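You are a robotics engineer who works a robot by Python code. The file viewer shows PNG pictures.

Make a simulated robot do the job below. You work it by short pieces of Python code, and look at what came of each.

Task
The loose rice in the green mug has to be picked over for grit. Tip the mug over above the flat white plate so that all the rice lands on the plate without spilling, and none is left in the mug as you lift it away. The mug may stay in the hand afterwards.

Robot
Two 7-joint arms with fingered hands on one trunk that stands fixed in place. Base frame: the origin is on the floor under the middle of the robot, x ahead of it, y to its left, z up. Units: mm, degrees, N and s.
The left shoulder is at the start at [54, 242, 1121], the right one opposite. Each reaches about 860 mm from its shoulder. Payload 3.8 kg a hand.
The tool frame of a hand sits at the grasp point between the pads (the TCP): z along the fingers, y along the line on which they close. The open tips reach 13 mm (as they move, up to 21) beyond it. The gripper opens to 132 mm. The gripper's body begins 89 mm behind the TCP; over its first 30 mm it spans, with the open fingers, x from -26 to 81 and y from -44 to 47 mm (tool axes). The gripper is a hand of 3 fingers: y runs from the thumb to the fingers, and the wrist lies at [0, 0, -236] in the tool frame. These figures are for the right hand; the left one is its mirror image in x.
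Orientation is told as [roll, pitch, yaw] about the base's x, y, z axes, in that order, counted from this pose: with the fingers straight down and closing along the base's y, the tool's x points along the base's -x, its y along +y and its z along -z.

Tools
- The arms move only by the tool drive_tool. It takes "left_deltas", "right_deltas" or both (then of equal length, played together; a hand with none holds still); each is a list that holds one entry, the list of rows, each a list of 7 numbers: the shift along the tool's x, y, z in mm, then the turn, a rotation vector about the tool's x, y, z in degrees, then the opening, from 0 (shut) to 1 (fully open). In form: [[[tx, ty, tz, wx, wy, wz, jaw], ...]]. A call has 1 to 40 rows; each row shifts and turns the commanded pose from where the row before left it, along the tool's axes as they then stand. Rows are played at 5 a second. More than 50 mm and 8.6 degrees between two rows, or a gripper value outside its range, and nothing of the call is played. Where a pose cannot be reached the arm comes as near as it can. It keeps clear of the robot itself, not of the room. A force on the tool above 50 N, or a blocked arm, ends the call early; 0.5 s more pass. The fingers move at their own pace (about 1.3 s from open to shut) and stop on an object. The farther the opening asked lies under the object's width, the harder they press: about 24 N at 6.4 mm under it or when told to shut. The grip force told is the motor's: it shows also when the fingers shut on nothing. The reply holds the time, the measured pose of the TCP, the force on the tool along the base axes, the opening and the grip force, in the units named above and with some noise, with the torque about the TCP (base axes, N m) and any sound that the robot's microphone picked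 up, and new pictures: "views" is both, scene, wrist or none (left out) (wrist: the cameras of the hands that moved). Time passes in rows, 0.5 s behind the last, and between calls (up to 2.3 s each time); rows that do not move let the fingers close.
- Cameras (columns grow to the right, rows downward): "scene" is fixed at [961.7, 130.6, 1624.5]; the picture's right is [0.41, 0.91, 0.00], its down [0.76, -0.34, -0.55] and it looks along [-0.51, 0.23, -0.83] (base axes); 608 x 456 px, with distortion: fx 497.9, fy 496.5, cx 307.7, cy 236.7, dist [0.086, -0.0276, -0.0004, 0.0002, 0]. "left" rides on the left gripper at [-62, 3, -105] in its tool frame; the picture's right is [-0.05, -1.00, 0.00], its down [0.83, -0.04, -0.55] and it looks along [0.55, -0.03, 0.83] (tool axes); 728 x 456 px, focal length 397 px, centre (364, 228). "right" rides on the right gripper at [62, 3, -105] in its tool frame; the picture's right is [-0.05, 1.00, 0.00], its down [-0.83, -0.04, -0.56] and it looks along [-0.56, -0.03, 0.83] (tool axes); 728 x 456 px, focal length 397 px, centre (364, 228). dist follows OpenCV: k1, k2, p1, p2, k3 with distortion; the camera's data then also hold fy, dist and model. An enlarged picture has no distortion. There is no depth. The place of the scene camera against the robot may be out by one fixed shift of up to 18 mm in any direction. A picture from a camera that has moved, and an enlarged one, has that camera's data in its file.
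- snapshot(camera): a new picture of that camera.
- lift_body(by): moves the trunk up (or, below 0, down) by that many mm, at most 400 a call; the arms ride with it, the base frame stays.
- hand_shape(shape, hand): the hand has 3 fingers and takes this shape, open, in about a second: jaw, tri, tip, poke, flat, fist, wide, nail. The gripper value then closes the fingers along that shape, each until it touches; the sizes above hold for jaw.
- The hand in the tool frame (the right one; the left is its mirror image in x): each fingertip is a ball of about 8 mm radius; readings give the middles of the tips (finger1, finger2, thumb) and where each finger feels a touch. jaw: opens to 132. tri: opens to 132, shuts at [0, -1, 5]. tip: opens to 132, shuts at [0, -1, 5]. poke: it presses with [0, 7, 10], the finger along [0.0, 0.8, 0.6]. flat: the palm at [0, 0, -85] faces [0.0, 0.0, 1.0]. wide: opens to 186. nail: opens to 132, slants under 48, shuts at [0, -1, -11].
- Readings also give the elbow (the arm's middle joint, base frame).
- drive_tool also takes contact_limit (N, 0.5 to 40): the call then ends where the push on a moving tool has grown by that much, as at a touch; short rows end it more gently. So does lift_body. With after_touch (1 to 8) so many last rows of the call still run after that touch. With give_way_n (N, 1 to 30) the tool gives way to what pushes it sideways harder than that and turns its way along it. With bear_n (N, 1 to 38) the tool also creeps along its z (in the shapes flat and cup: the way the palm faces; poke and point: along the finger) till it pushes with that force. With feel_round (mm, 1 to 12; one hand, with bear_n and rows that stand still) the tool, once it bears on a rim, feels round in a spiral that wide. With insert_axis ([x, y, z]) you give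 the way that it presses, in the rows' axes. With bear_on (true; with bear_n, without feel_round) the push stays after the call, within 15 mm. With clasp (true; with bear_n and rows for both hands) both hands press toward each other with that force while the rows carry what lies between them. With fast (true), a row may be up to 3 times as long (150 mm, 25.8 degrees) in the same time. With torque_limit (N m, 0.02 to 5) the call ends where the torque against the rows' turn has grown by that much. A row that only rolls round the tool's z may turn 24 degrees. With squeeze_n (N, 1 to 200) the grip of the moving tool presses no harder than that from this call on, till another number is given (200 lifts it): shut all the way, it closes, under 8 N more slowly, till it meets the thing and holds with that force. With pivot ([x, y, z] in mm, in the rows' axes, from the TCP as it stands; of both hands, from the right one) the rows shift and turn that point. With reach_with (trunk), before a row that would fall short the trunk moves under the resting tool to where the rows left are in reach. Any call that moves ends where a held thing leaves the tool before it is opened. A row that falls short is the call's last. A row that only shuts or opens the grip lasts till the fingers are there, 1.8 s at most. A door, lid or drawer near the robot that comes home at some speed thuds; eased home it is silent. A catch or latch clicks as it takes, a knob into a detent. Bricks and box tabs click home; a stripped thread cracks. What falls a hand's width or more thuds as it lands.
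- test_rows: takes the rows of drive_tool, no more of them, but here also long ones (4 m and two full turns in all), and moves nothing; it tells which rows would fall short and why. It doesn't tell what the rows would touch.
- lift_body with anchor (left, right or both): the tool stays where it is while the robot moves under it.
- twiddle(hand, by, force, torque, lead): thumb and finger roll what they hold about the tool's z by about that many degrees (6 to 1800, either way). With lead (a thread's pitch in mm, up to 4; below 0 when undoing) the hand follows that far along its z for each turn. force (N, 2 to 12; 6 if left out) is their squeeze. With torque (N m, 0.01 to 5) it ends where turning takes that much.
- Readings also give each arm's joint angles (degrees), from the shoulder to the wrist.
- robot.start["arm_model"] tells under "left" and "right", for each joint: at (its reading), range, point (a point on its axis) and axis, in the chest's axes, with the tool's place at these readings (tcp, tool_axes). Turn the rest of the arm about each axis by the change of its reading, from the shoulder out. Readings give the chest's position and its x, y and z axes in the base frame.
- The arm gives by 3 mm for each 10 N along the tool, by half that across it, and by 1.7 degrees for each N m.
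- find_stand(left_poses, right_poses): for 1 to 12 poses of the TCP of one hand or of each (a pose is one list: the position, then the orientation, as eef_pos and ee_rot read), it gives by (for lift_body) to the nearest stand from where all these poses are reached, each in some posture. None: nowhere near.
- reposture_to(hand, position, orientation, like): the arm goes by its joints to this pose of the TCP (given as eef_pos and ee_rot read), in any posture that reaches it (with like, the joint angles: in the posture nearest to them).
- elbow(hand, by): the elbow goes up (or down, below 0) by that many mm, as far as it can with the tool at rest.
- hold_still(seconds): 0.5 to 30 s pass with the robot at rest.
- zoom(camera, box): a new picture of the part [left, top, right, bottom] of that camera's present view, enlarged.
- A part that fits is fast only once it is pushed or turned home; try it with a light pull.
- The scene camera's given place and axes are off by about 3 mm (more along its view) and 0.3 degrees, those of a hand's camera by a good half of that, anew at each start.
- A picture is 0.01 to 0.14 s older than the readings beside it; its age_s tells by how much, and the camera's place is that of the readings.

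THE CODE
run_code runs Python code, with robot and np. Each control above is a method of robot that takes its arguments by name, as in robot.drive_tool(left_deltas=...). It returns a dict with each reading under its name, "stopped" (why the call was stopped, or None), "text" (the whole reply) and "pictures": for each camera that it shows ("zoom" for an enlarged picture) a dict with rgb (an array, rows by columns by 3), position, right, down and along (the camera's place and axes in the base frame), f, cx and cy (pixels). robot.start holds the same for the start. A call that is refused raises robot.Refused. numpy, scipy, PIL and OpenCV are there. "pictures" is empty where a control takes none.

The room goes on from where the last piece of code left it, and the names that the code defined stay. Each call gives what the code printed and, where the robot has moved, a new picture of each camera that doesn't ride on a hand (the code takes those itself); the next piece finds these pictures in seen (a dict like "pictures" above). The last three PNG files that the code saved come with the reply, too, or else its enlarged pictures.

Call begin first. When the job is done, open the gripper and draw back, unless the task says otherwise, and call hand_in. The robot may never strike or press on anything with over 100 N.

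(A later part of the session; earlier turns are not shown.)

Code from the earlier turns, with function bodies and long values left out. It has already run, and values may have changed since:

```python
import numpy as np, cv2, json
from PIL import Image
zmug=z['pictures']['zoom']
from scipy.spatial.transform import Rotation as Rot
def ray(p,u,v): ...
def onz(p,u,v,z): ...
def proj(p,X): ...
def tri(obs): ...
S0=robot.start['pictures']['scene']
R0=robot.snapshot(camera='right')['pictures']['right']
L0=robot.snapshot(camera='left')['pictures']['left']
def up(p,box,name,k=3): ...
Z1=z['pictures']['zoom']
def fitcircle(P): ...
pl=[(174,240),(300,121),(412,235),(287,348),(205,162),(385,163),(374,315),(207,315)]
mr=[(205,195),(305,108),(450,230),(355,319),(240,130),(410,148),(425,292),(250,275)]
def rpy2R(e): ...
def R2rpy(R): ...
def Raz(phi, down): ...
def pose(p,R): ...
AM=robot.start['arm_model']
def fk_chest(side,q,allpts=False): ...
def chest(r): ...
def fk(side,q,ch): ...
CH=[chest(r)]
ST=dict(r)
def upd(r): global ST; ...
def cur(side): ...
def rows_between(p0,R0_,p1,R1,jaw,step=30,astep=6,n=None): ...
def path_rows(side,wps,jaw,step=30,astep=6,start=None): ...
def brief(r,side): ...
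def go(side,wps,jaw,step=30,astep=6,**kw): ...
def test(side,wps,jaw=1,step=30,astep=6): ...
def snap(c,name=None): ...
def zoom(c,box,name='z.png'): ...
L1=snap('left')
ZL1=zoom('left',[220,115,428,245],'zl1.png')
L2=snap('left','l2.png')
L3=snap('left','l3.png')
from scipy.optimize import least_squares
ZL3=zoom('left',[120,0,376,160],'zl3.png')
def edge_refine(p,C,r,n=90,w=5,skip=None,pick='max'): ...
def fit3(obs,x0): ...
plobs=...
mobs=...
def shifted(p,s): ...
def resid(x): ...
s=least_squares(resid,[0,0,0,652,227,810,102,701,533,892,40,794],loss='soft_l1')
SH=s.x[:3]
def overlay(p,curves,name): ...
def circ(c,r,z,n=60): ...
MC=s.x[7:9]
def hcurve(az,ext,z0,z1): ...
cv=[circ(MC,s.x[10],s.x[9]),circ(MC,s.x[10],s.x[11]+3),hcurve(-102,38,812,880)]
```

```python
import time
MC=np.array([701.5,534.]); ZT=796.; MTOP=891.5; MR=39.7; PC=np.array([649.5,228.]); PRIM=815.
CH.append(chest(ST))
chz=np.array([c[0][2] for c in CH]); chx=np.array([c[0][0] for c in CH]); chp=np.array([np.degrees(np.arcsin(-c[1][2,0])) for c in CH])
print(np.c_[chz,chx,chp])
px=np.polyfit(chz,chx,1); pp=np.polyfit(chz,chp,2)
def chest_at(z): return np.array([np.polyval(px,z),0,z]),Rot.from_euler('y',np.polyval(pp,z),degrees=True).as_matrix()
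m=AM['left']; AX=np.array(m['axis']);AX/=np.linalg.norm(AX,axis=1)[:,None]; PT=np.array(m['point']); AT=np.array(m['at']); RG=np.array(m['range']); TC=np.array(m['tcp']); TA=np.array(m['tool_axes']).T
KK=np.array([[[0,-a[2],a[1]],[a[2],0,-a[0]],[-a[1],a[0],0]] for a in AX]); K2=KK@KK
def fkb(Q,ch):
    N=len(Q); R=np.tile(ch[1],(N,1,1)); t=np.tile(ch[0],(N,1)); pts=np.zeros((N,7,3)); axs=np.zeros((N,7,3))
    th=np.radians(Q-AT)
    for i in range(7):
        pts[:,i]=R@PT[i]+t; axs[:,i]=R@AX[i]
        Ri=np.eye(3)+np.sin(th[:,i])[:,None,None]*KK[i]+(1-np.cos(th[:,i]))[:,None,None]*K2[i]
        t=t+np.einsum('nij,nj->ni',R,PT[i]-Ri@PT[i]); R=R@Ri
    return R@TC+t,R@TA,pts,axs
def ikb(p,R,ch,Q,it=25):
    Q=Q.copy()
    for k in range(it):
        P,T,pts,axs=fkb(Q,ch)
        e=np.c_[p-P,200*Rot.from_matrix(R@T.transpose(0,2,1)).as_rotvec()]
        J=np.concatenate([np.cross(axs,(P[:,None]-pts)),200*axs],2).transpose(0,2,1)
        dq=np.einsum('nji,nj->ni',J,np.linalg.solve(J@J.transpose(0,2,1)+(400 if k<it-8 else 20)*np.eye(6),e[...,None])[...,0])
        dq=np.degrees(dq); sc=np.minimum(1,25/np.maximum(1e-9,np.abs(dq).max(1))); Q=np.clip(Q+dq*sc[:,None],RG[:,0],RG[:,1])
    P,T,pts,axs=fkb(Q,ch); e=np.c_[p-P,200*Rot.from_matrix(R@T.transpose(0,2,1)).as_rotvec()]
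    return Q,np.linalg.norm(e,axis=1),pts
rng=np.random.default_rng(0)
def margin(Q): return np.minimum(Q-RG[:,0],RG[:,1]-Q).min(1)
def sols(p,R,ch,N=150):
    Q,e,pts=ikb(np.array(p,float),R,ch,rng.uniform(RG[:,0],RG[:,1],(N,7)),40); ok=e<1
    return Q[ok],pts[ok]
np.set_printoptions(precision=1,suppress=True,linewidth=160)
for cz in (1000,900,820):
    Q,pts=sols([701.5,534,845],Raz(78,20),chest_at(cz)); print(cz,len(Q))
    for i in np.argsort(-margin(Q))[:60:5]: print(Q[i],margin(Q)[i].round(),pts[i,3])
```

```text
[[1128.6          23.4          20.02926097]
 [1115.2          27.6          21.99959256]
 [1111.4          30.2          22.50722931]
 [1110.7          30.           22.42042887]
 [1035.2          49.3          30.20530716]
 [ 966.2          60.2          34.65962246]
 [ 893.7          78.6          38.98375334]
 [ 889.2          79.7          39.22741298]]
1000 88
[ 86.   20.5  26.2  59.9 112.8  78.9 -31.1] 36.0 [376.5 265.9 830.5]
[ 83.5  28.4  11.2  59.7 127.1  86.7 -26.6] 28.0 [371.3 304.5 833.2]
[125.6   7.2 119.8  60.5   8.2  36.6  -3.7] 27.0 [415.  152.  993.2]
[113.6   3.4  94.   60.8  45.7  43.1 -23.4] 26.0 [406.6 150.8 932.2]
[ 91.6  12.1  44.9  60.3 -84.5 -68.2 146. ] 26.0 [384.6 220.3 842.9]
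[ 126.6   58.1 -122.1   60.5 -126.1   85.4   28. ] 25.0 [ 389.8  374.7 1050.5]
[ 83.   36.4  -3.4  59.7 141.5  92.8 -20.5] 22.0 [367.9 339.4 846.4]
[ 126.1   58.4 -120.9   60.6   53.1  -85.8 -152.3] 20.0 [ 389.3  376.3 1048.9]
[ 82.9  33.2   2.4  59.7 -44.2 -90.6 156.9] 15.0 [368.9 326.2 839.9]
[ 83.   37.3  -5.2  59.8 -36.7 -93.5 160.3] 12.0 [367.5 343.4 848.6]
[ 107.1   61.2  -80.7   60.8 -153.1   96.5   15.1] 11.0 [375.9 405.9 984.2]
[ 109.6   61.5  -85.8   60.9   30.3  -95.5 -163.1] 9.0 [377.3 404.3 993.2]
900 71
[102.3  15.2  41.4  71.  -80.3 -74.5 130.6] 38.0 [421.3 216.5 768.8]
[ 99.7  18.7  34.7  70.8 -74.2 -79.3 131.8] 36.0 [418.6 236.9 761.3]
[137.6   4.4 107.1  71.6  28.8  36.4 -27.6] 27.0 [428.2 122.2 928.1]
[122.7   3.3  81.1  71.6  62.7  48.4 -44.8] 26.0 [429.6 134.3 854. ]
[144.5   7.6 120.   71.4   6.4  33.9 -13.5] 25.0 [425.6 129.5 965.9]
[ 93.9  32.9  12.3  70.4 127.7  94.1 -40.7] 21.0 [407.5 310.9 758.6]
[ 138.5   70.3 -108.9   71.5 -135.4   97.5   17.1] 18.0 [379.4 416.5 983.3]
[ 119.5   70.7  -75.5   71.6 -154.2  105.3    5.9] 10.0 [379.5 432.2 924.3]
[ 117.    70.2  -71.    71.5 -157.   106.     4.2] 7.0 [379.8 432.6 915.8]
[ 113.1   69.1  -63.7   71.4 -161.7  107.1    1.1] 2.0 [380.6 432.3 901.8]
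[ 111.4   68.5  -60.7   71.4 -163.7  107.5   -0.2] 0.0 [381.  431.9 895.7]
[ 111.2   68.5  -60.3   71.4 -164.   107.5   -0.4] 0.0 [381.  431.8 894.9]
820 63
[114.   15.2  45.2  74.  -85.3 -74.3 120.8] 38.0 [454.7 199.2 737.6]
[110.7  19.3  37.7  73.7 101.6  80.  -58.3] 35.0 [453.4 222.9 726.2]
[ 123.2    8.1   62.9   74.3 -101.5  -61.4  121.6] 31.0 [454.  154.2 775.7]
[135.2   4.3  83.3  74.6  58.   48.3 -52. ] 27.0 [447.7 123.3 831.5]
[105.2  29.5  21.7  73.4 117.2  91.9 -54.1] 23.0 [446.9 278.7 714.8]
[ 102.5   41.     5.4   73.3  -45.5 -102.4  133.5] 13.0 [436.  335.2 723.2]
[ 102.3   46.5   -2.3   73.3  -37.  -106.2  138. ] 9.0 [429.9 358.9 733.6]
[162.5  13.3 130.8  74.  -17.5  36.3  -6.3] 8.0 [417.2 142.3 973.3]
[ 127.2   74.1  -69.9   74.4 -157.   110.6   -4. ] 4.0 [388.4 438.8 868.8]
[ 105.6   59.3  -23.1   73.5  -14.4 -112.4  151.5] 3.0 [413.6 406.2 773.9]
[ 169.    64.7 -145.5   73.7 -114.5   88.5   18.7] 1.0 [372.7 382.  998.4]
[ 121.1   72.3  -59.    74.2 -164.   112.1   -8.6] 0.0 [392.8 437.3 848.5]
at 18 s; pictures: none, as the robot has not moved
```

```python
def Rz(a): return Rot.from_euler('z',a,degrees=True).as_matrix()
def dvec(b): return np.array([np.cos(np.radians(b)),np.sin(np.radians(b)),0])
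def mugR(beta,psi,th): return Rot.from_rotvec(np.cross([0,0,1],dvec(beta))*np.radians(th)).as_matrix()@Rz(beta-psi)
HG=845.
def pourpose(al,psi,beta,th,lipz,back=15):
    Rm=mugR(beta,psi,th); lip=np.array([PC[0],PC[1],lipz])-back*dvec(beta)
    return lip-Rm@(MR*dvec(psi)+[0,0,MTOP-HG]),Rm@Raz(0,al),Rm
# rough hand spheres in the left tool frame (x,y,z,r)
HS=np.array([[12,48,5,10],[-12,48,5,10],[0,-48,4,10],[13,56,-22,14],[-13,56,-22,14],[0,-56,-22,14],[13,52,-52,15],[-13,52,-52,15],[0,-52,-52,15],[0,20,-110,32],[0,-20,-110,32],[-66,3,-108,24],[0,0,-170,42],[0,0,-236,48]],float)
def floorz(P):
    rr=np.linalg.norm(P[:,:2]-PC,axis=1)
    return np.where(rr<65,802,np.where(rr<110,np.minimum(816,802+(rr-65)*14/30),np.where(P[:,0]+P[:,1]>600,ZT,0)))
def clear(p,R):
    P=p+HS[:,:3]@R.T; return (P[:,2]-HS[:,3]-floorz(P)).min()
THS=[150,135,120,105,90,75,60,45]
def lipz_for(th): return 822 if th>=90 else 822+95*np.cos(np.radians(th))
def armclear(pts):
    e=pts[:,3];w=pts[:,5]; c=np.full(len(e),1e3)
    for s in (0,.33,.66,1):
        P=e+(w-e)*s; dz=P[:,2]-ZT; dh=(655-P[:,0]-P[:,1])/1.414
        c=np.minimum(c,np.where(dh>0,np.hypot(np.maximum(dz,0),dh),dz)-60)
    return c
res=[];t0=time.time()
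for cz in (1000,880):
  ch=chest_at(cz)
  for psi in (-90,-60,-30,0,30,60,90):
    for beta in range(0,360,30):
        al=20; ps=[pourpose(al,psi,beta,th,lipz_for(th)) for th in THS]
        sh=ch[0]+ch[1]@PT[1]
        dist=[np.linalg.norm(p-236*R[:,2]-sh) for p,R,_ in ps]
        if max(dist)>625: continue
        Q,pts=sols(ps[0][0],ps[0][1],ch,40)
        if len(Q)==0: continue
        mg=np.minimum(margin(Q),armclear(pts)); Q0=Q.copy()
        for p,R,_ in ps[1:]:
            Q,e,pts=ikb(p,R,ch,Q,10); mg=np.minimum(mg,np.where(e<1,np.minimum(margin(Q),armclear(pts)),-99))
        i=np.argmax(mg); res.append((cz,psi,beta,mg[i],max(dist),min(clear(p,R) for p,R,_ in ps),Q[i],Q0[i]))
print(time.time()-t0)
for r_ in res: print(r_[:3],'mg %.0f dist %.0f clr %.0f'%r_[3:6],r_[6].round(),r_[7].round())
```

```text
14.337399959564209
(1000, -90, 180) mg -44 dist 623 clr -41 [ 114.   61. -103.   35. -164.  -77.  -59.] [  83.   63.  -60.   51. -164.  -81. -170.]
(1000, -90, 210) mg -44 dist 510 clr -41 [105.  87. -87.  85.  17.  24. 119.] [ 49.  59. -14.  90.  -2.  32.   6.]
(1000, -90, 240) mg -44 dist 403 clr -41 [ 133.   93. -121.  113.  -21.  -29.  170.] [ 126.   73. -137.  112.  -55.  -81.   97.]
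(1000, -90, 270) mg -30 dist 389 clr -41 [ 130.   83. -113.  127.    8.  -77.  159.] [ 136.   47. -147.  115.   -7. -111.   95.]
(1000, -90, 300) mg 9 dist 457 clr -41 [ 63.  -5.   4. 117. -61. -80.  71.] [ 58.  13. -19.  98. -81. -73.   9.]
(1000, -90, 330) mg -10 dist 564 clr -41 [  79.  -23.   21.   93. -104.  -84.   94.] [  78.  -18.   23.   66. -132.  -77.   23.]
(1000, -60, 210) mg 12 dist 591 clr -23 [122.  74. -99.  56. -16.  61. 142.] [ 130.   85. -131.  117.  -55.  -55.   89.]
(1000, -60, 240) mg 15 dist 480 clr -23 [104.  93. -72.  95. 114. -30.  23.] [ 96.  74. -83. 124. -23. -83.  45.]
(1000, -60, 270) mg 10 dist 419 clr -23 [  92.   -7.   56.  118.  -13. -104.   -5.] [ 56.  -5.  -2. 108. -72. -58. -20.]
(1000, -60, 300) mg 6 dist 531 clr -23 [ 82. -17.  35. 125. -41. -92.  25.] [ 74.  -6.  -2.  78. -95. -88.  -1.]
(1000, -30, 240) mg 12 dist 583 clr 11 [129.  76. -98.  61. 139. -68.  -9.] [ 140.   50. -126.  114.   29. -103.   62.]
(1000, -30, 270) mg -99 dist 510 clr 11 [119.   3.  81.  94. 136. 115. 144.] [ 79. -23.  21.  85.  75.  71. 161.]
(1000, 0, 90) mg 20 dist 609 clr 16 [ 147.   32. -121.   51.  -65.   95.   38.] [103.  66. -79.  44.  -1.  87. -11.]
(1000, 0, 270) mg 4 dist 619 clr 16 [ 146.   29.  136.   53. -112.  -96.  -39.] [ 122.  -18.   96.   41. -160.  -91.    5.]
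(1000, 30, 60) mg 23 dist 617 clr 10 [ 141.   70.  -99.  114. -107.   71.   32.] [ 98.  62. -67.  39.  -7.  92. -24.]
(1000, 30, 90) mg 28 dist 499 clr 10 [ 142.   53. -101.   93. -102.   85.   53.] [ 70.  81. -42.  87.  -8.  39. -18.]
(1000, 30, 120) mg 17 dist 591 clr 10 [ 138.   37.  -99.   59.   82.  -98. -119.] [ 54.  82. -28. 114.   5. -12. -31.]
(1000, 60, 60) mg 12 dist 520 clr -25 [ 111.   87.  -74.  126. -131.   48.   22.] [ 63.  72. -31.  80.  -8.  48. -34.]
(1000, 60, 90) mg 8 dist 410 clr -25 [ 162.   56. -135.  117.   48.  -56. -102.] [ 53.  80. -32. 110. -81. -13.  40.]
(1000, 60, 120) mg 12 dist 490 clr -25 [ 157.   38. -133.   93.   74.  -71.  -98.] [ 120.   78. -116.  124.  -28.  -75.   13.]
(1000, 60, 150) mg 8 dist 601 clr -25 [ 104.   -1.   11.   53.  -61. -105. -158.] [ 53. -15.   8. 114. -57. -40. -90.]
(1000, 90, 30) mg -44 dist 553 clr -43 [ 57.  65.  -6.  94. 127. -61.  77.] [ 61.  55. -16.  68. 164. -64. 141.]
(1000, 90, 60) mg -44 dist 448 clr -43 [ 153.   84. -147.  119.  -72.  -27.  -51.] [ 130.   72. -147.  100.  -78.  -78.   59.]
(1000, 90, 90) mg -44 dist 387 clr -43 [ 148.   69. -136.  126.   -6.  -58.  -91.] [ 107.   76. -109.  116.  -50.  -79.   14.]
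(1000, 90, 120) mg -10 dist 411 clr -43 [ 158.   38. -145.  112.   34.  -73.  -76.] [ 124.   52. -125.  112.  -11. -115.   12.]
(1000, 90, 150) mg 9 dist 521 clr -43 [ 81.   3.  -8.  82. 120.  90.   9.] [ 63.   6. -16.  88.  90.  78. 127.]
(880, -90, 180) mg -44 dist 603 clr -41 [128.  75. -88.  52.  -3.  72. 138.] [ 90.  80. -51.  72.  17.  68.  19.]
(880, -90, 210) mg -44 dist 491 clr -41 [ 147.   97. -111.   92.   -2.   25.  146.] [ 66.  92. -34. 105.  55.  30. -24.]
(880, -90, 240) mg -44 dist 384 clr -41 [ 12. 120.  27. 113.  28. -22. 132.] [ -8. 137.  21. 122. -43. -69.  98.]
(880, -90, 270) mg -30 dist 329 clr -41 [ 158.   94. -113.  132.   26.  -77.  143.] [ 163.   62. -147.  130.   -6. -105.   82.]
(880, -90, 300) mg 9 dist 402 clr -41 [ 88.  -8.  12. 123. -66. -88.  49.] [ 72.  13. -14. 113. -73. -74. -15.]
(880, -90, 330) mg -10 dist 516 clr -41 [  98.  -19.   19.  100. -106.  -89.   76.] [  88.  -19.   20.   84. -129.  -69.    3.]
(880, -60, 210) mg 12 dist 588 clr -23 [137.  81. -87.  60. 149. -70. -21.] [107. 104. -74. 128. -27. -31.  60.]
(880, -60, 240) mg 8 dist 481 clr -23 [122.  99. -66.  96. 112. -48.  31.] [117.  86. -79. 136.  -4. -84.  36.]
(880, -60, 270) mg 0 dist 392 clr -23 [122.  -2.  61. 118. 147. 115. 165.] [ 76.  -4.  -0. 119. 116.  70. 138.]
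(880, -60, 300) mg 9 dist 495 clr -23 [ 109.  -10.   36.  125.  -53. -106.   15.] [ 89.  -1.  -4.  91. -92. -92. -22.]
(880, -60, 330) mg -11 dist 612 clr -23 [ 104.  -11.   18.  113.  -79. -108.   47.] [ 110.   -0.    9.   48. -108. -114.   -3.]
(880, -30, 240) mg -99 dist 592 clr 11 [ 138.   79.  -76.   59.  -56.   87. -172.] [ 151.   65. -108.  123. -150.  110. -139.]
(880, -30, 270) mg 0 dist 501 clr 11 [157.  94. -99.  91. 113. -68.  46.] [ 162.   40. -127.   95.   65. -115.   56.]
(880, -30, 300) mg 3 dist 601 clr 11 [ 149.   -8.   83.  110.  -75. -103.  -19.] [ 121.  -17.   54.   55. -137.  -96.   -7.]
(880, 0, 90) mg 7 dist 620 clr 16 [ 163.   35. -117.   48.  -66.  108.   34.] [124.  80. -85.  60.   1.  83.  -0.]
(880, 0, 270) mg 1 dist 612 clr 16 [ 161.   29.  120.   49. -107. -111.  -35.] [ 135.  -22.   83.   58. -154.  -88.  -14.]
(880, 30, 60) mg 12 dist 590 clr 10 [158.  74. -90. 110. -94.  85.  23.] [115.  78. -70.  57.  -3.  85. -12.]
(880, 30, 90) mg 10 dist 510 clr 10 [ 151.   56.  -83.   91. -101.  105.   44.] [ 86.  96. -42.  96.  -7.  37.  -4.]
(880, 30, 120) mg 10 dist 600 clr 10 [ 158.   40. -104.   58.   91. -105. -125.] [113. 106. -74. 124.   1. -13.  -4.]
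(880, 60, 30) mg 12 dist 601 clr -25 [124. 103. -65. 115. -60.  46. -55.] [111.  73. -68.  51.   5.  92. -27.]
(880, 60, 60) mg 11 dist 483 clr -25 [ 125.   91.  -58.  126. -108.   62.    9.] [ 78.  91. -36.  92.   5.  42. -30.]
(880, 60, 90) mg 1 dist 399 clr -25 [ 145.   72.  -81.  119.   58.  -87. -136.] [ 53.  92. -10. 120. -10.  -9. -17.]
(880, 60, 120) mg 8 dist 492 clr -25 [ 151.   54.  -92.   95.   61. -103. -119.] [111.  93. -74. 136.  -7. -66. -13.]
(880, 60, 150) mg 5 dist 598 clr -25 [ 156.   35. -110.   59.   75. -107. -113.] [ 143.   68. -106.  128.   11. -110.   -3.]
(880, 90, 0) mg -44 dist 616 clr -43 [  99.   76.  -35.   66.  -25.   97. -117.] [102.  63. -51.  41.   5. 100. -30.]
(880, 90, 30) mg -44 dist 505 clr -43 [  12.  136.   10.   96. -142.  -56.   26.] [ -25.  144.   22.   77. -103.  -85.  103.]
(880, 90, 60) mg -44 dist 393 clr -43 [ 169.  103. -128.  125. -115.    6.   -4.] [ 160.   94. -147.  115.  -83.  -53.   58.]
(880, 90, 90) mg -44 dist 331 clr -43 [   5.  141.   38.  125.   22.  -44. -108.] [-40. 129.  62. 124. -34. -69.   9.]
(880, 90, 120) mg -10 dist 393 clr -43 [ 166.   60. -122.  119.   39.  -83. -106.] [ 133.   69. -106.  127.  -14. -111.  -11.]
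(880, 90, 150) mg 9 dist 502 clr -43 [ 99.  -3.   3.  90. 113.  91. -11.] [ 75.  -0.  -6. 104.  90.  69. 104.]
(880, 90, 180) mg -30 dist 613 clr -43 [ 158.   -7.  147.   49.  156.  -76. -126.] [154. -20. 147.  70. 134. -81.  -1.]
at 18 s; pictures: none, as the robot has not moved
```

```python
def track(poses,ch,q0,gain=0.5):
    # follow poses, drifting toward larger joint margin
    q=np.array(q0,float)[None]; out=[]
    for p,R in poses:
        q,e,pts=ikb(p,R,ch,q,14)
        for k in range(3):
            P,T,pt,axs=fkb(q,ch); J=np.concatenate([np.cross(axs,(P[:,None]-pt)),200*axs],2).transpose(0,2,1)[0]
            nv=np.linalg.svd(J)[2][-1]; C=q+np.array([-4,0,4])[:,None]*nv
            C,e2,pts2=ikb(p,R,ch,np.clip(C,RG[:,0],RG[:,1]),3); sc=np.minimum(margin(C),armclear(pts2))-10*e2; i=np.argmax(sc); q=C[i:i+1]; e=e2[i:i+1]; pts=pts2[i:i+1]
        out.append((q[0].copy(),e[0],margin(q)[0],pts[0,3]))
    return out
for cz in (1060,1020,980):
  ch=chest_at(cz); sh=ch[0]+ch[1]@PT[1]
  for psi,beta in ((0,90),(10,85),(10,90),(20,80),(20,90),(20,100)):
    al=15
    poses=[(np.array([701.5,534,HG]),Raz(78,al)),(np.array([690,470,HG+50]),Raz(78,al))]+[pourpose(al,psi,beta,th,lipz_for(th))[:2] for th in [30]+THS[::-1]]
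    o=track(poses,ch,[127,58,-122,60,-126,85,28])
    print(cz,psi,beta,'err %.1f'%max(x[1] for x in o),'mg',[int(x[2]) for x in o],'elb',[int(x[0][3]) for x in o],'clr',[int(clear(*p)) for p in poses])
```

```text
1060 0 90 err 0.0 mg [30, 22, 8, 17, 28, 36, 43, 45, 44, 37, 23] elb [46, 60, 30, 44, 53, 59, 61, 60, 55, 46, 29] clr [26, 76, 47, 48, 46, 41, 36, 50, 55, 39, 26]
1060 10 85 err 0.0 mg [30, 22, 16, 27, 35, 42, 49, 54, 54, 47, 35] elb [46, 60, 64, 70, 74, 76, 76, 73, 67, 58, 44] clr [26, 76, 46, 44, 40, 34, 28, 42, 48, 38, 25]
1060 10 90 err 0.0 mg [30, 22, 14, 25, 35, 41, 50, 56, 58, 54, 45] elb [46, 60, 55, 63, 69, 74, 76, 75, 71, 65, 54] clr [26, 76, 46, 44, 40, 34, 28, 42, 48, 38, 25]
1060 20 80 err 0.0 mg [30, 22, 24, 33, 40, 47, 55, 60, 61, 55, 44] elb [46, 60, 85, 88, 90, 90, 88, 83, 76, 66, 54] clr [26, 76, 45, 41, 35, 28, 21, 34, 41, 35, 23]
1060 20 90 err 0.0 mg [30, 22, 19, 32, 38, 46, 54, 56, 59, 64, 60] elb [46, 60, 71, 77, 83, 87, 89, 87, 84, 78, 69] clr [26, 76, 45, 41, 35, 28, 21, 34, 41, 35, 23]
1060 20 100 err 0.0 mg [30, 22, 15, 27, 37, 44, 55, 52, 53, 56, 61] elb [46, 60, 54, 64, 74, 82, 88, 91, 90, 87, 82] clr [26, 76, 45, 41, 35, 28, 21, 34, 41, 35, 23]
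1020 0 90 err 0.0 mg [27, 20, 6, 15, 26, 31, 38, 42, 43, 38, 28] elb [56, 66, 38, 47, 55, 61, 64, 63, 59, 53, 42] clr [26, 76, 47, 48, 46, 41, 36, 50, 55, 39, 26]
1020 10 85 err 0.0 mg [27, 20, 14, 25, 30, 36, 44, 49, 51, 47, 38] elb [56, 66, 67, 72, 76, 78, 79, 76, 70, 63, 53] clr [26, 76, 46, 44, 40, 34, 28, 42, 48, 38, 25]
1020 10 90 err 0.0 mg [27, 20, 12, 23, 30, 36, 44, 50, 55, 54, 47] elb [56, 66, 59, 65, 71, 76, 79, 78, 75, 69, 62] clr [26, 76, 46, 44, 40, 34, 28, 42, 48, 38, 25]
1020 20 80 err 0.0 mg [27, 20, 22, 28, 34, 41, 51, 56, 59, 55, 46] elb [56, 66, 87, 90, 92, 92, 90, 86, 79, 71, 61] clr [26, 76, 45, 41, 35, 28, 21, 34, 41, 35, 23]
1020 20 90 err 0.0 mg [27, 20, 17, 27, 32, 40, 50, 53, 57, 61, 61] elb [56, 66, 74, 79, 84, 88, 91, 90, 86, 82, 75] clr [26, 76, 45, 41, 35, 28, 21, 34, 41, 35, 23]
1020 20 100 err 0.0 mg [27, 20, 13, 25, 31, 39, 49, 50, 50, 52, 56] elb [56, 66, 58, 67, 76, 84, 90, 93, 93, 91, 87] clr [26, 76, 45, 41, 35, 28, 21, 34, 41, 35, 23]
980 0 90 err 0.0 mg [25, 18, 4, 13, 21, 26, 32, 37, 40, 37, 31] elb [63, 71, 42, 49, 56, 62, 65, 65, 62, 57, 50] clr [26, 76, 47, 48, 46, 41, 36, 50, 55, 39, 26]
980 10 85 err 0.0 mg [25, 18, 12, 20, 24, 31, 38, 43, 47, 46, 40] elb [63, 71, 69, 73, 76, 78, 79, 77, 73, 67, 59] clr [26, 76, 46, 44, 40, 34, 28, 42, 48, 38, 25]
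980 10 90 err 0.0 mg [25, 18, 10, 20, 24, 30, 38, 45, 50, 52, 48] elb [63, 71, 61, 66, 72, 76, 79, 79, 77, 73, 67] clr [26, 76, 46, 44, 40, 34, 28, 42, 48, 38, 25]
980 20 80 err 0.0 mg [25, 18, 19, 22, 29, 36, 45, 50, 55, 54, 48] elb [63, 71, 89, 91, 92, 92, 91, 87, 81, 74, 67] clr [26, 76, 45, 41, 35, 28, 21, 34, 41, 35, 23]
980 20 90 err 0.0 mg [25, 18, 16, 21, 26, 35, 44, 52, 55, 59, 61] elb [63, 71, 76, 80, 85, 89, 91, 91, 88, 84, 79] clr [26, 76, 45, 41, 35, 28, 21, 34, 41, 35, 23]
980 20 100 err 0.0 mg [25, 18, 11, 20, 25, 33, 43, 49, 48, 50, 52] elb [63, 71, 61, 68, 77, 85, 91, 94, 95, 93, 91] clr [26, 76, 45, 41, 35, 28, 21, 34, 41, 35, 23]
at 18 s; pictures: none, as the robot has not moved
```

```python
r=upd(robot.lift_body(by=150)); brief(r,'left'); print(r['right_eef_pos'])
ch=chest(r)
pt_=np.array([660,400,1080.]); Rt=Raz(70,25)
o=track([(pt_,Rt)]*3,ch,[127,58,-122,60,-126,85,28]); print(o[-1])
try:
    r=upd(robot.reposture_to(hand='left',position=[float(x) for x in pt_],orientation=[float(x) for x in R2rpy(Rt)],like=[float(x) for x in o[-1][0]])); brief(r,'left')
except robot.Refused as e: print('refused',e)
```

```text
t 20.2 stopped None | pos [586.1, 317.3, 1229.0] rot [-8.2, -63.4, 51.5] F [0.1, 0.3, 0.0] T [-0.01, 0.02, -0.03] open 131.9 gf 0.1
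  q [-19.4, 146.7, 88.8, 89.2, -119.4, 107.1, -7.5] elbow [266.2, 398.7, 1226.5] chest [49.4, 0.3, 1035.5] [0.8643, 0.0, -0.503] [-334.0, 147.0]
  ! the left hand was carried 52.0 mm aside
[424.3, -281.1, 986.8]
(array([ 153.9,   60. , -122.5,   80.8, -114.1,  100.1,   18.2]), np.float64(2.367554001850679e-13), np.float64(14.895727494270389), array([ 337.6,  358.3, 1223.1]))
t 27.6 stopped None | pos [660.8, 400.2, 1079.9] rot [0.6, -64.9, 69.3] F [0.4, -0.1, -0.5] T [0.0, 0.01, 0.0] open 131.9 gf 0.0
  q [152.4, 60.8, -119.3, 80.7, -115.9, 101.7, 17.0] elbow [336.2, 364.1, 1214.6] chest [48.6, -1.2, 1033.8] [0.8638, 0.0, -0.5038] [-334.0, 147.0]
at 28 s; pictures: scene
```

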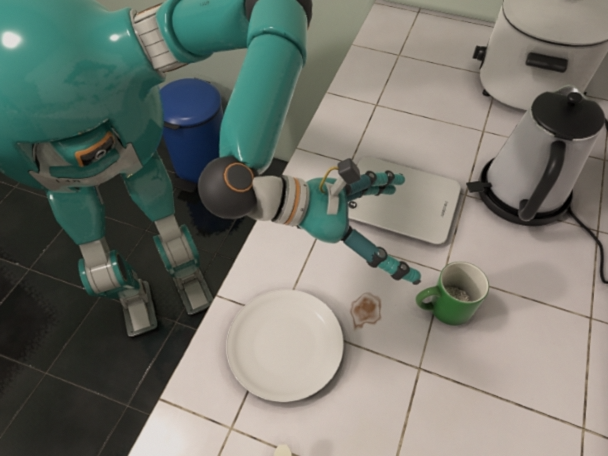

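```python
AL=15;PSI=12;BETA=86
Rg=Raz(78,AL); Pg=np.array([MC[0],MC[1],HG]); 
pre=Pg-110*Rg[:,2]
wps=[(pre+[0,0,40],Rg),(pre,Rg),(Pg,Rg),(Pg+[0,0,50],Rg)]+[pourpose(AL,PSI,BETA,th,lipz_for(th))[:2] for th in [30]+THS[::-1]]
rows=path_rows('left',wps,1,step=48,astep=8); print(len(rows))
print(robot.test_rows(left_deltas=[rows[:40]])['text'])
test('right',[([460,120,890],Raz(28,50))])
r=upd(robot.drive_tool(left_deltas=[[[0,0,0,0,0,0,0.61]]*3])); brief(r,'left'); print(r['left_fingertips'])
zoom('scene',[280,140,440,300],'z.png'); snap('left');
```

```text
34
every row is in reach
left fingertips at the last pose, as now bent (base frame): [[578.0, 214.0, 861.0], [577.0, 208.0, 884.0], [724.0, 229.0, 889.0]]
14 right hand would fall short: row 8, 9, 10, 11, 12, 13, 14 (row 8: joint 2 at its end (1 is at the shoulder); short by 10.0 mm and 1.0 degrees; another posture of the arm reaches the last pose; with reach_with the robot looks for a place from which the rows are in reach)
right fingertips at the last pose, as now bent (base frame): [[420.0, 182.0, 876.0], [436.0, 191.0, 891.0], [497.0, 55.0, 885.0]]
t 29.6 stopped None | pos [660.9, 400.3, 1079.8] rot [0.5, -64.9, 69.3] F [-0.4, 0.1, -0.5] T [0.02, 0.01, 0.01] open 79.6 gf 0.0
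  q [152.4, 60.9, -119.3, 80.7, -115.9, 101.7, 17.0] elbow [336.2, 364.1, 1214.6] chest [48.7, -1.2, 1033.8] [0.8638, 0.0, -0.5039] [-334.0, 147.0]
  ! left joints allow a turn about the tool's z of: [190.0, -160.0]
[[-11.3, 48.2, 4.9], [12.1, 48.2, 4.8], [0.1, -48.7, 3.7]]
at 30 s; pictures: scene, z.png, left.png
```

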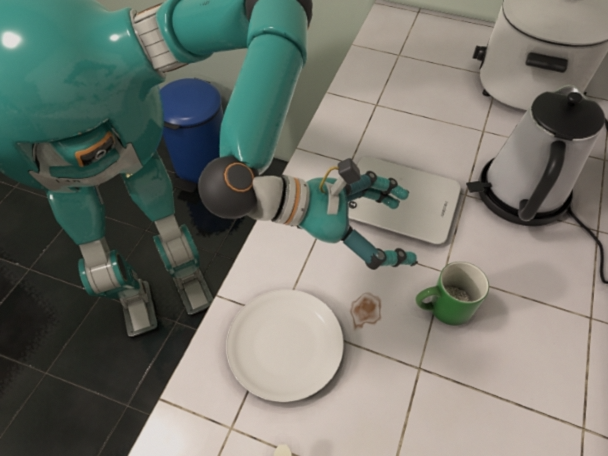

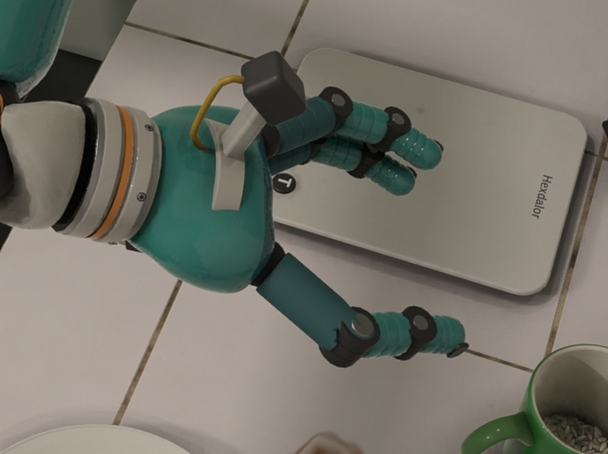

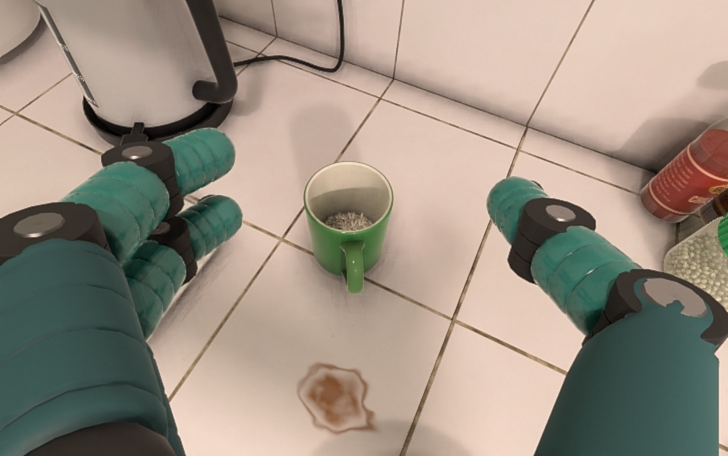

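```python
brief(ST,'right')
r=upd(robot.elbow(hand='right',by=-200)); brief(r,'right')
test('right',[([430,-50,960],Raz(20,50)),([460,120,890],Raz(28,50))])
```

```text
t 29.6 stopped None | pos [423.7, -281.2, 988.8] rot [2.0, -37.4, 8.7] F [0.1, -0.5, 0.3] T [-0.02, -0.01, 0.03] open 132.0 gf 0.1
  q [14.4, 100.6, 50.9, 139.7, 93.6, -80.2, -37.2] elbow [133.9, -553.4, 1086.4] chest [48.7, -1.2, 1033.8] [0.8638, 0.0, -0.5039] [-334.0, 147.0]
  ! left joints allow a turn about the tool's z of: [190.0, -160.0]
t 31.7 stopped None | pos [423.7, -281.3, 988.7] rot [2.0, -37.4, 8.7] F [-0.2, 0.5, -0.8] T [0.02, 0.0, 0.01] open 132.0 gf 0.1
  q [61.8, 72.9, 21.6, 142.3, 87.1, -113.8, -36.5] elbow [245.3, -517.8, 962.0] chest [48.7, -1.2, 1033.4] [0.8635, 0.0001, -0.5043] [-334.0, 147.0]
  ! right hand out of reach, approached as far as the arm can: row 1
15 right hand would fall short: row 8, 9, 10, 11, 12, 13, 14, 15 (row 8: joint 2 at its end (1 is at the shoulder); short by 9.0 mm and 0.0 degrees; another posture of the arm reaches the last pose; with reach_with the robot looks for a place from which the rows are in reach)
right fingertips at the last pose, as now bent (base frame): [[419.0, 182.0, 876.0], [436.0, 191.0, 891.0], [497.0, 55.0, 885.0]]
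at 32 s; pictures: scene
```

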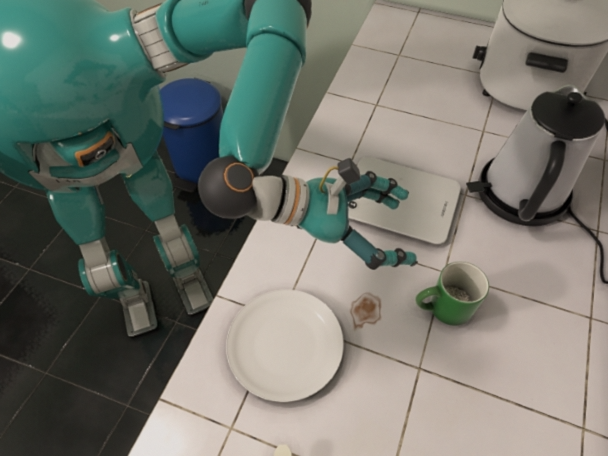

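```python
def use(side):
    global AX,PT,AT,RG,TC,TA,KK,K2
    m=AM[side]; AX=np.array(m['axis']);AX/=np.linalg.norm(AX,axis=1)[:,None]; PT=np.array(m['point']); AT=np.array(m['at']); RG=np.array(m['range']); TC=np.array(m['tcp']); TA=np.array(m['tool_axes']).T
    KK=np.array([[[0,-a[2],a[1]],[a[2],0,-a[0]],[-a[1],a[0],0]] for a in AX]); K2=KK@KK
use('right')
ch=chest(ST)
for P_,R_ in (([460,100,890],Raz(33,50)),([470,60,890],Raz(42,50))):
    Q,pts=sols(P_,R_,ch); print(P_,len(Q))
    for i in np.argsort(-margin(Q))[:48:6]: print(Q[i],margin(Q)[i].round(),pts[i,3],pts[i,5])
use('left')
o=track([pourpose(AL,PSI,BETA,th,lipz_for(th))[:2] for th in [30]+THS[::-1]],ch,[145,45,-110,75,-85,90,45])
for x in o: print(x[0],x[3],fk('left',x[0],ch)[2][5])
```

```text
[460, 100, 890] 28
[110.2  33.5 -61.8 123.   51.3 -93.  -15.9] 21.0 [ 417.1 -262.4 1006.7] [ 332.6   17.2 1071. ]
[ 147.9   39.5 -100.8  123.4   62.6  -58.3    6.8] 21.0 [ 378.6 -247.8 1201.7] [ 332.6   17.2 1071. ]
[ 157.6   36.8 -110.9  123.2   63.3  -48.7   12.8] 12.0 [ 352.7 -226.5 1243.2] [ 332.6   17.2 1071. ]
[  94.1   20.9  -45.2  122.4 -141.6  108.9  148. ] 6.0 [ 392.3 -224.5  905.5] [ 332.6   17.3 1071. ]
[ 170.    30.2 -123.7  122.8   61.9  -35.2   23.2] 0.0 [ 308.  -186.5 1288.6] [ 332.6   17.2 1071. ]
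[470, 60, 890] 35
[ 95.5  37.  -46.4 127.   51.5 -94.4 -36.9] 17.0 [ 397.  -307.8  940.5] [ 357.1  -41.8 1071. ]
[104.4  43.9 -56.8 127.4  55.9 -84.9 -29.9] 17.0 [ 403.7 -327.5  996. ] [ 357.1  -41.8 1071. ]
[ 144.5   51.3 -101.8  127.9   61.3  -50.3   -7.7] 16.0 [ 373.2 -315.7 1189.8] [ 357.1  -41.8 1071. ]
[  89.7   30.6  -39.5  126.8   47.  -101.4  -43.1] 14.0 [ 386.6 -286.   901.1] [ 357.1  -41.8 1071. ]
[ 130.9   52.1  -86.6  128.  -118.9   61.5  164.9] 7.0 [ 391.5 -332.7 1130.5] [ 357.   -41.6 1071. ]
[ 163.3   44.  -123.   127.4 -123.4   33.  -172. ] 0.0 [ 332.  -266.9 1266. ] [ 357.   -41.6 1071. ]
[ 143.2   29.4 -121.7   69.   -86.2   91.9   47.9] [ 396.3  199.4 1159.5] [ 585.8   -3.6 1048.4]
[ 142.4   39.3 -113.8   74.   -84.3   86.3   47.8] [ 394.   252.6 1167.7] [ 588.9   41.1 1085.5]
[ 137.4   49.5 -103.4   78.2  -83.7   81.5   46.3] [ 389.4  311.4 1153.6] [ 592.9   97.8 1104.6]
[129.5  58.6 -92.5  81.  -81.2  75.8  42.6] [ 378.7  365.4 1125.6] [ 597.4  162.5 1104.4]
[122.2  65.8 -87.   81.6 -72.5  67.1  35. ] [ 361.3  407.4 1101.8] [ 602.2  230.9 1085. ]
[116.7  71.4 -83.3  79.  -57.6  61.8  22.9] [ 342.4  437.2 1087.1] [ 606.9  298.3 1072.2]
[112.6  74.6 -84.7  74.1 -36.7  59.1   6.8] [ 329.3  454.3 1075.6] [ 611.2  360.2 1042.4]
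[107.3  74.8 -86.   66.8 -15.4  62.7  -9.1] [ 325.5  460.8 1055.8] [614.9 412.2 997.6]
[ 99.   71.5 -82.7  57.1   0.3  71.8 -19.1] [ 329.2  457.6 1020. ] [617.6 450.9 940.8]
at 32 s; pictures: none, as the robot has not moved
```

```python
try:
    r=upd(robot.reposture_to(hand='right',position=[465,65,890],orientation=[float(x) for x in R2rpy(Raz(41,50))],like=[104,44,-57,127,56,-85,-30])); brief(r,'right'); brief(r,'left')
except robot.Refused as e: print('refused',e)
R1=snap('right')
overlay(R1,[circ(PC,100.5,PRIM),circ(MC,MR,MTOP),circ(MC,MR,ZT)],'o1.png')
```

```text
t 34.5 stopped None | pos [464.2, 65.5, 889.8] rot [0.0, -39.8, 41.2] F [-0.2, 0.0, 1.0] T [0.01, 0.02, -0.01] open 132.0 gf 0.1
  q [104.3, 42.2, -56.8, 127.9, 54.8, -87.1, -27.9] elbow [405.7, -316.1, 997.4] chest [48.6, -1.1, 1034.2] [0.8641, 0.0, -0.5034] [-334.0, 147.0]
t 34.5 stopped None | pos [661.0, 400.3, 1079.7] rot [0.1, -64.9, 70.0] F [-0.6, -0.1, 0.5] T [0.0, 0.01, 0.02] open 79.6 gf 0.0
  q [152.8, 60.7, -120.2, 80.8, -115.5, 101.2, 17.5] elbow [339.1, 362.8, 1216.5] chest [48.6, -1.1, 1034.2] [0.8641, 0.0, -0.5034] [-334.0, 147.0]
at 35 s; pictures: scene, right.png, o1.png
```

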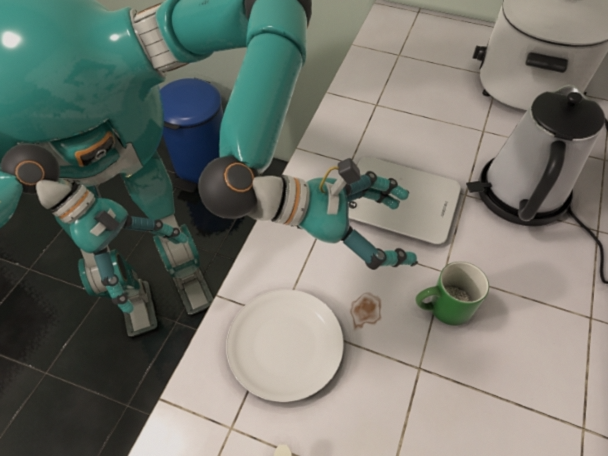

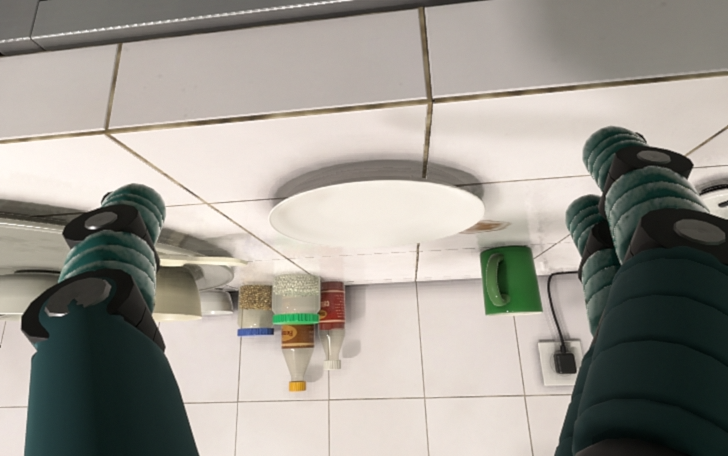

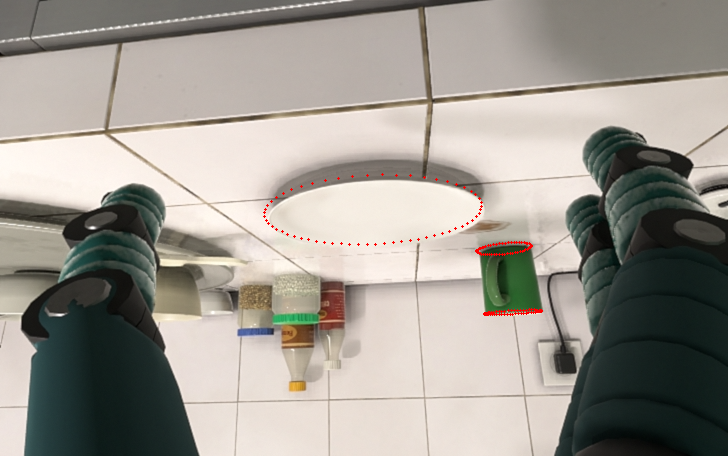

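```python
def zr(box,name='zr.png',curves=None):
    p=robot.zoom(camera='right',box=[int(b) for b in box])['pictures']['zoom']; im=p['rgb'].copy()
    if curves:
        for c in curves:
            for u,v in proj(p,c): cv2.circle(im,(int(round(u)),int(round(v))),1,(255,0,0),-1)
    Image.fromarray(im[::-1,::-1]).save(name); return p
def fitpix(obs,x0):
    def res(x):
        o=[]
        for p,pts in obs:
            c=proj(p,circ(x[:2],x[3],x[2],3000))
            for u in pts: o.append(np.linalg.norm(c-u,axis=1).min()*400/p['f'])
        return o
    s=least_squares(res,x0,diff_step=3e-4); return s.x,np.sqrt(np.mean(s.fun**2))
rp=[(269,217),(380,179),(484,206),(320,186),(440,184),(290,199),(470,193),(290,236),(465,229)]
x,e=fitpix(plobs+[(shifted(Z1,SH),pl),(R1,rp)],[649,228,818,100]); print(x,e)
zr([250,130,510,293],curves=[circ(x[:2],x[3],x[2])])
go('left',[(pre+[0,0,50],Rg),(pre,Rg)],1,step=20,astep=4)
L4=snap('left'); overlay(L4,[circ(MC,MR,MTOP),circ(MC,MR,ZT+2)],'left.png')
```

```text
[648.4 229.9 818.3  99.6] 1.8446528143203629
t 37.5 stopped None | pos [678.9, 428.6, 874.2] rot [-0.7, -75.0, 78.6] F [-0.1, -1.1, 0.6] T [-0.03, -0.06, 0.0] open 132.1 gf 0.0
  q [125.7, 47.4, -124.8, 67.9, -122.8, 97.5, 39.5] elbow [403.4, 319.5, 1090.5] chest [49.1, 0.5, 1039.0] [0.8675, 0.0, -0.4974] [-334.0, 147.0]
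  ! left joints allow a turn about the tool's z of: [210.0, -140.0]
at 38 s; pictures: scene, zr.png, left.png
```

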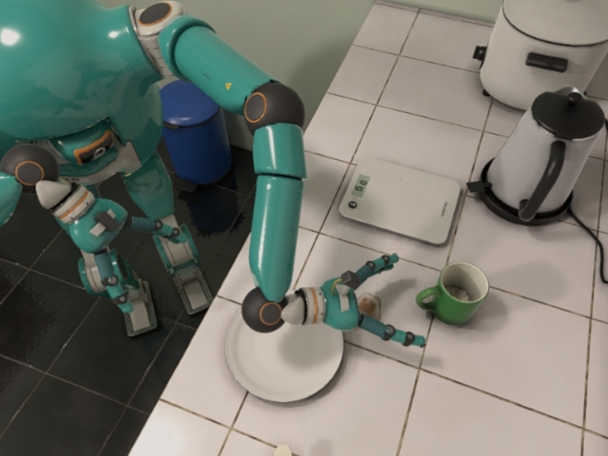

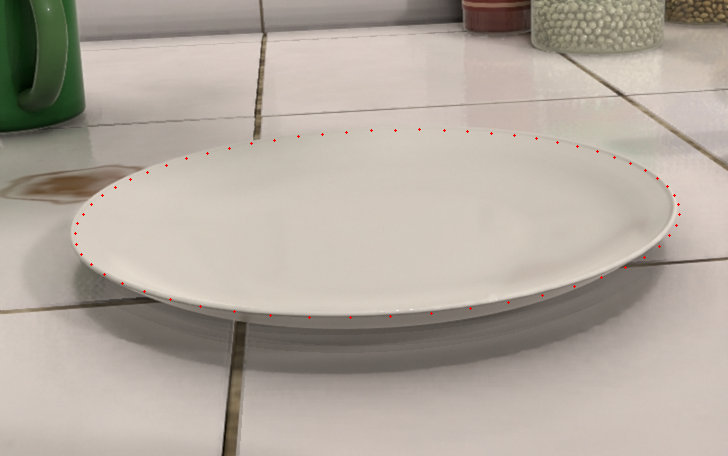

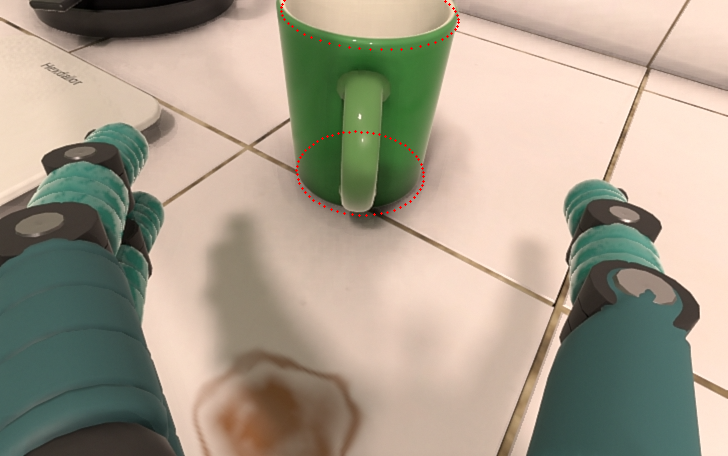

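```python
PC=np.array([648.8,229.5]); PRIM=819.
m4=[(277,5),(457,18),(365,46),(320,40),(410,45),(440,35),(290,27)]
x,e=fitpix(mobs+[(shifted(zmug,SH),mr),(L4,m4)],[701,534,892,40]); print(x,e)
MC=x[:2].copy(); MTOP=x[2]; MR=x[3]
HG=846.
Pg=np.array([MC[0],MC[1],HG])-2*Rg[:,2]
go('left',[(Pg,Rg)],1,step=10,astep=3,contact_limit=4)
L5=snap('left'); zoom('scene',[360,230,520,350]); zr([400,200,600,330]);
```

```text
[700.3 533.2 892.8  39.7] 0.8811748417843683
t 42.3 stopped None | pos [698.9, 532.5, 845.5] rot [-0.6, -74.9, 78.6] F [0.0, -0.1, 0.4] T [0.0, -0.01, 0.02] open 132.1 gf 0.0
  q [116.9, 51.7, -123.2, 54.6, -128.9, 84.6, 33.1] elbow [394.2, 356.0, 1059.1] chest [48.1, 0.1, 1042.1] [0.8687, 0.0, -0.4954] [-340.0, 141.0]
  ! left joints allow a turn about the tool's z of: [210.0, -150.0]
at 42 s; pictures: scene, left.png, z.png, zr.png
```

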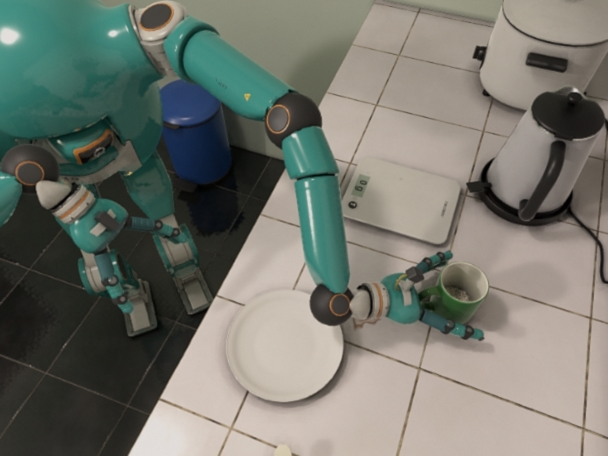

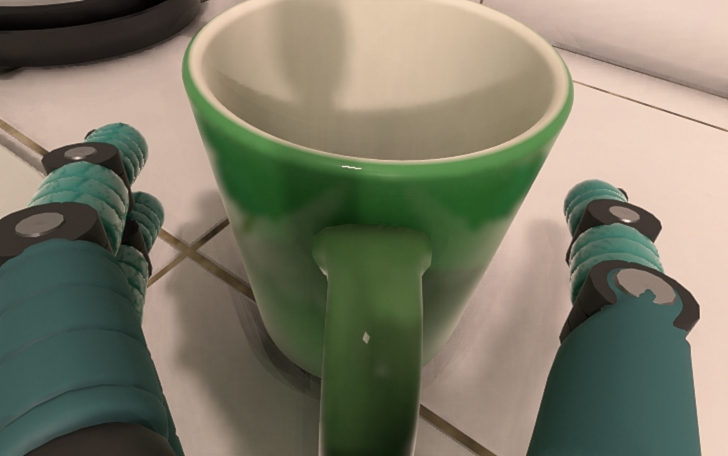

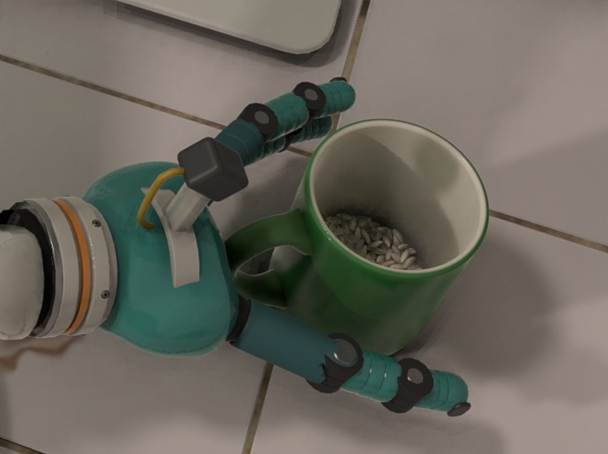

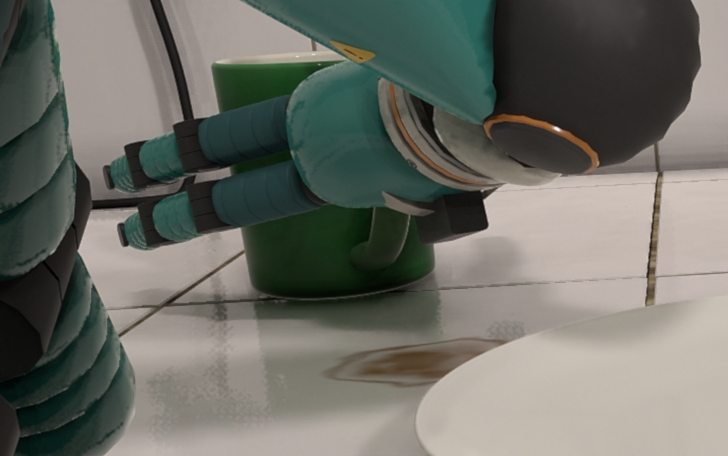

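```python
m5=[(182,72),(573,95),(210,20),(530,28),(205,122),(260,155),(380,175),(480,163),(550,132)]
def fit_r(obs,x0,r):
    def res(x):
        o=[]
        for p,pts in obs:
            c=proj(p,circ(x[:2],r,x[2],6000))
            for u in pts: o.append(np.linalg.norm(c-u,axis=1).min())
        return o
    s=least_squares(res,x0,diff_step=2e-4); return s.x,np.sqrt(np.mean(s.fun**2))
x,e=fit_r([(L5,m5)],[700,533,892],39.7); p,R=cur('left'); print(x,e,R.T@(np.array([x[0],x[1],p[2]])-p))
rows=[[0,0,0,0,0,0,j] for j in (0.8,0.7,0.66,0.63,0.6,0.57,0.5,0.3,0,0,0)]
r=upd(robot.drive_tool(left_deltas=[rows])); brief(r,'left'); print(r['text'])
L6=snap('left'); zoom('scene',[360,230,520,350]);
```

```text
[699.7 531.7 895. ] 2.899237915534507 [ 0.2 -1.  -0.6]
t 45.7 stopped None | pos [699.1, 532.6, 845.8] rot [-0.9, -75.0, 78.7] F [0.4, 0.9, 0.2] T [-0.01, -0.01, 0.05] open 68.6 gf 23.7
  q [117.0, 51.7, -123.2, 54.6, -128.9, 84.5, 33.1] elbow [394.2, 356.0, 1059.1] chest [48.1, 0.2, 1042.1] [0.8686, 0.0, -0.4954] [-340.0, 141.0]
  ! left joints allow a turn about the tool's z of: [210.0, -150.0]
t: 45.7
left_eef_pos: [699.1, 532.6, 845.8]
left_ee_rot: [-0.9, -75.0, 78.7]
left_wrist_force: [0.4, 0.9, 0.2]
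left_mean force: [0.43, 0.27, 0.08]
left_torque: [-0.01, -0.01, 0.05]
left_opening: 68.6
left_gripper_force: 23.7
left_shape: jaw
left_fingertips: [[-11.5, 41.9, 5.4], [11.5, 43.6, 4.8], [-0.4, -43.6, 3.6]]
left_touch: [[-10.8, 37.4, 2.5], [10.7, 37.5, 4.7], [-0.3, -37.6, 3.9]]
left_joint angles: [117.0, 51.7, -123.2, 54.6, -128.9, 84.5, 33.1]
left_elbow: [394.2, 356.0, 1059.1]
right_eef_pos: [464.9, 64.6, 890.2]
right_ee_rot: [-0.1, -39.9, 41.0]
right_wrist_force: [-0.1, -0.7, 0.7]
right_mean force: [0.13, 0.06, 0.06]
right_torque: [-0.01, 0.01, 0.02]
right_opening: 132.0
right_gripper_force: 0.1
right_shape: jaw
right_fingertips: [[12.6, 74.5, 5.1], [-11.4, 74.0, 5.7], [0.1, -75.0, 3.5]]
right_joint angles: [103.0, 42.1, -57.5, 127.8, 53.7, -86.3, -28.0]
right_elbow: [404.3, -317.6, 996.7]
left joints allow a turn about the tool's z of: [210.0, -150.0]
trunk travel left (down, up): [-340.0, 141.0]
chest position: [48.1, 0.2, 1042.1]
chest axes: [[0.8686, 0.0, -0.4954], [0.0, 1.0, -0.0001], [0.4954, 0.0001, 0.8686]]
at 46 s; pictures: scene, left.png, z.png
```

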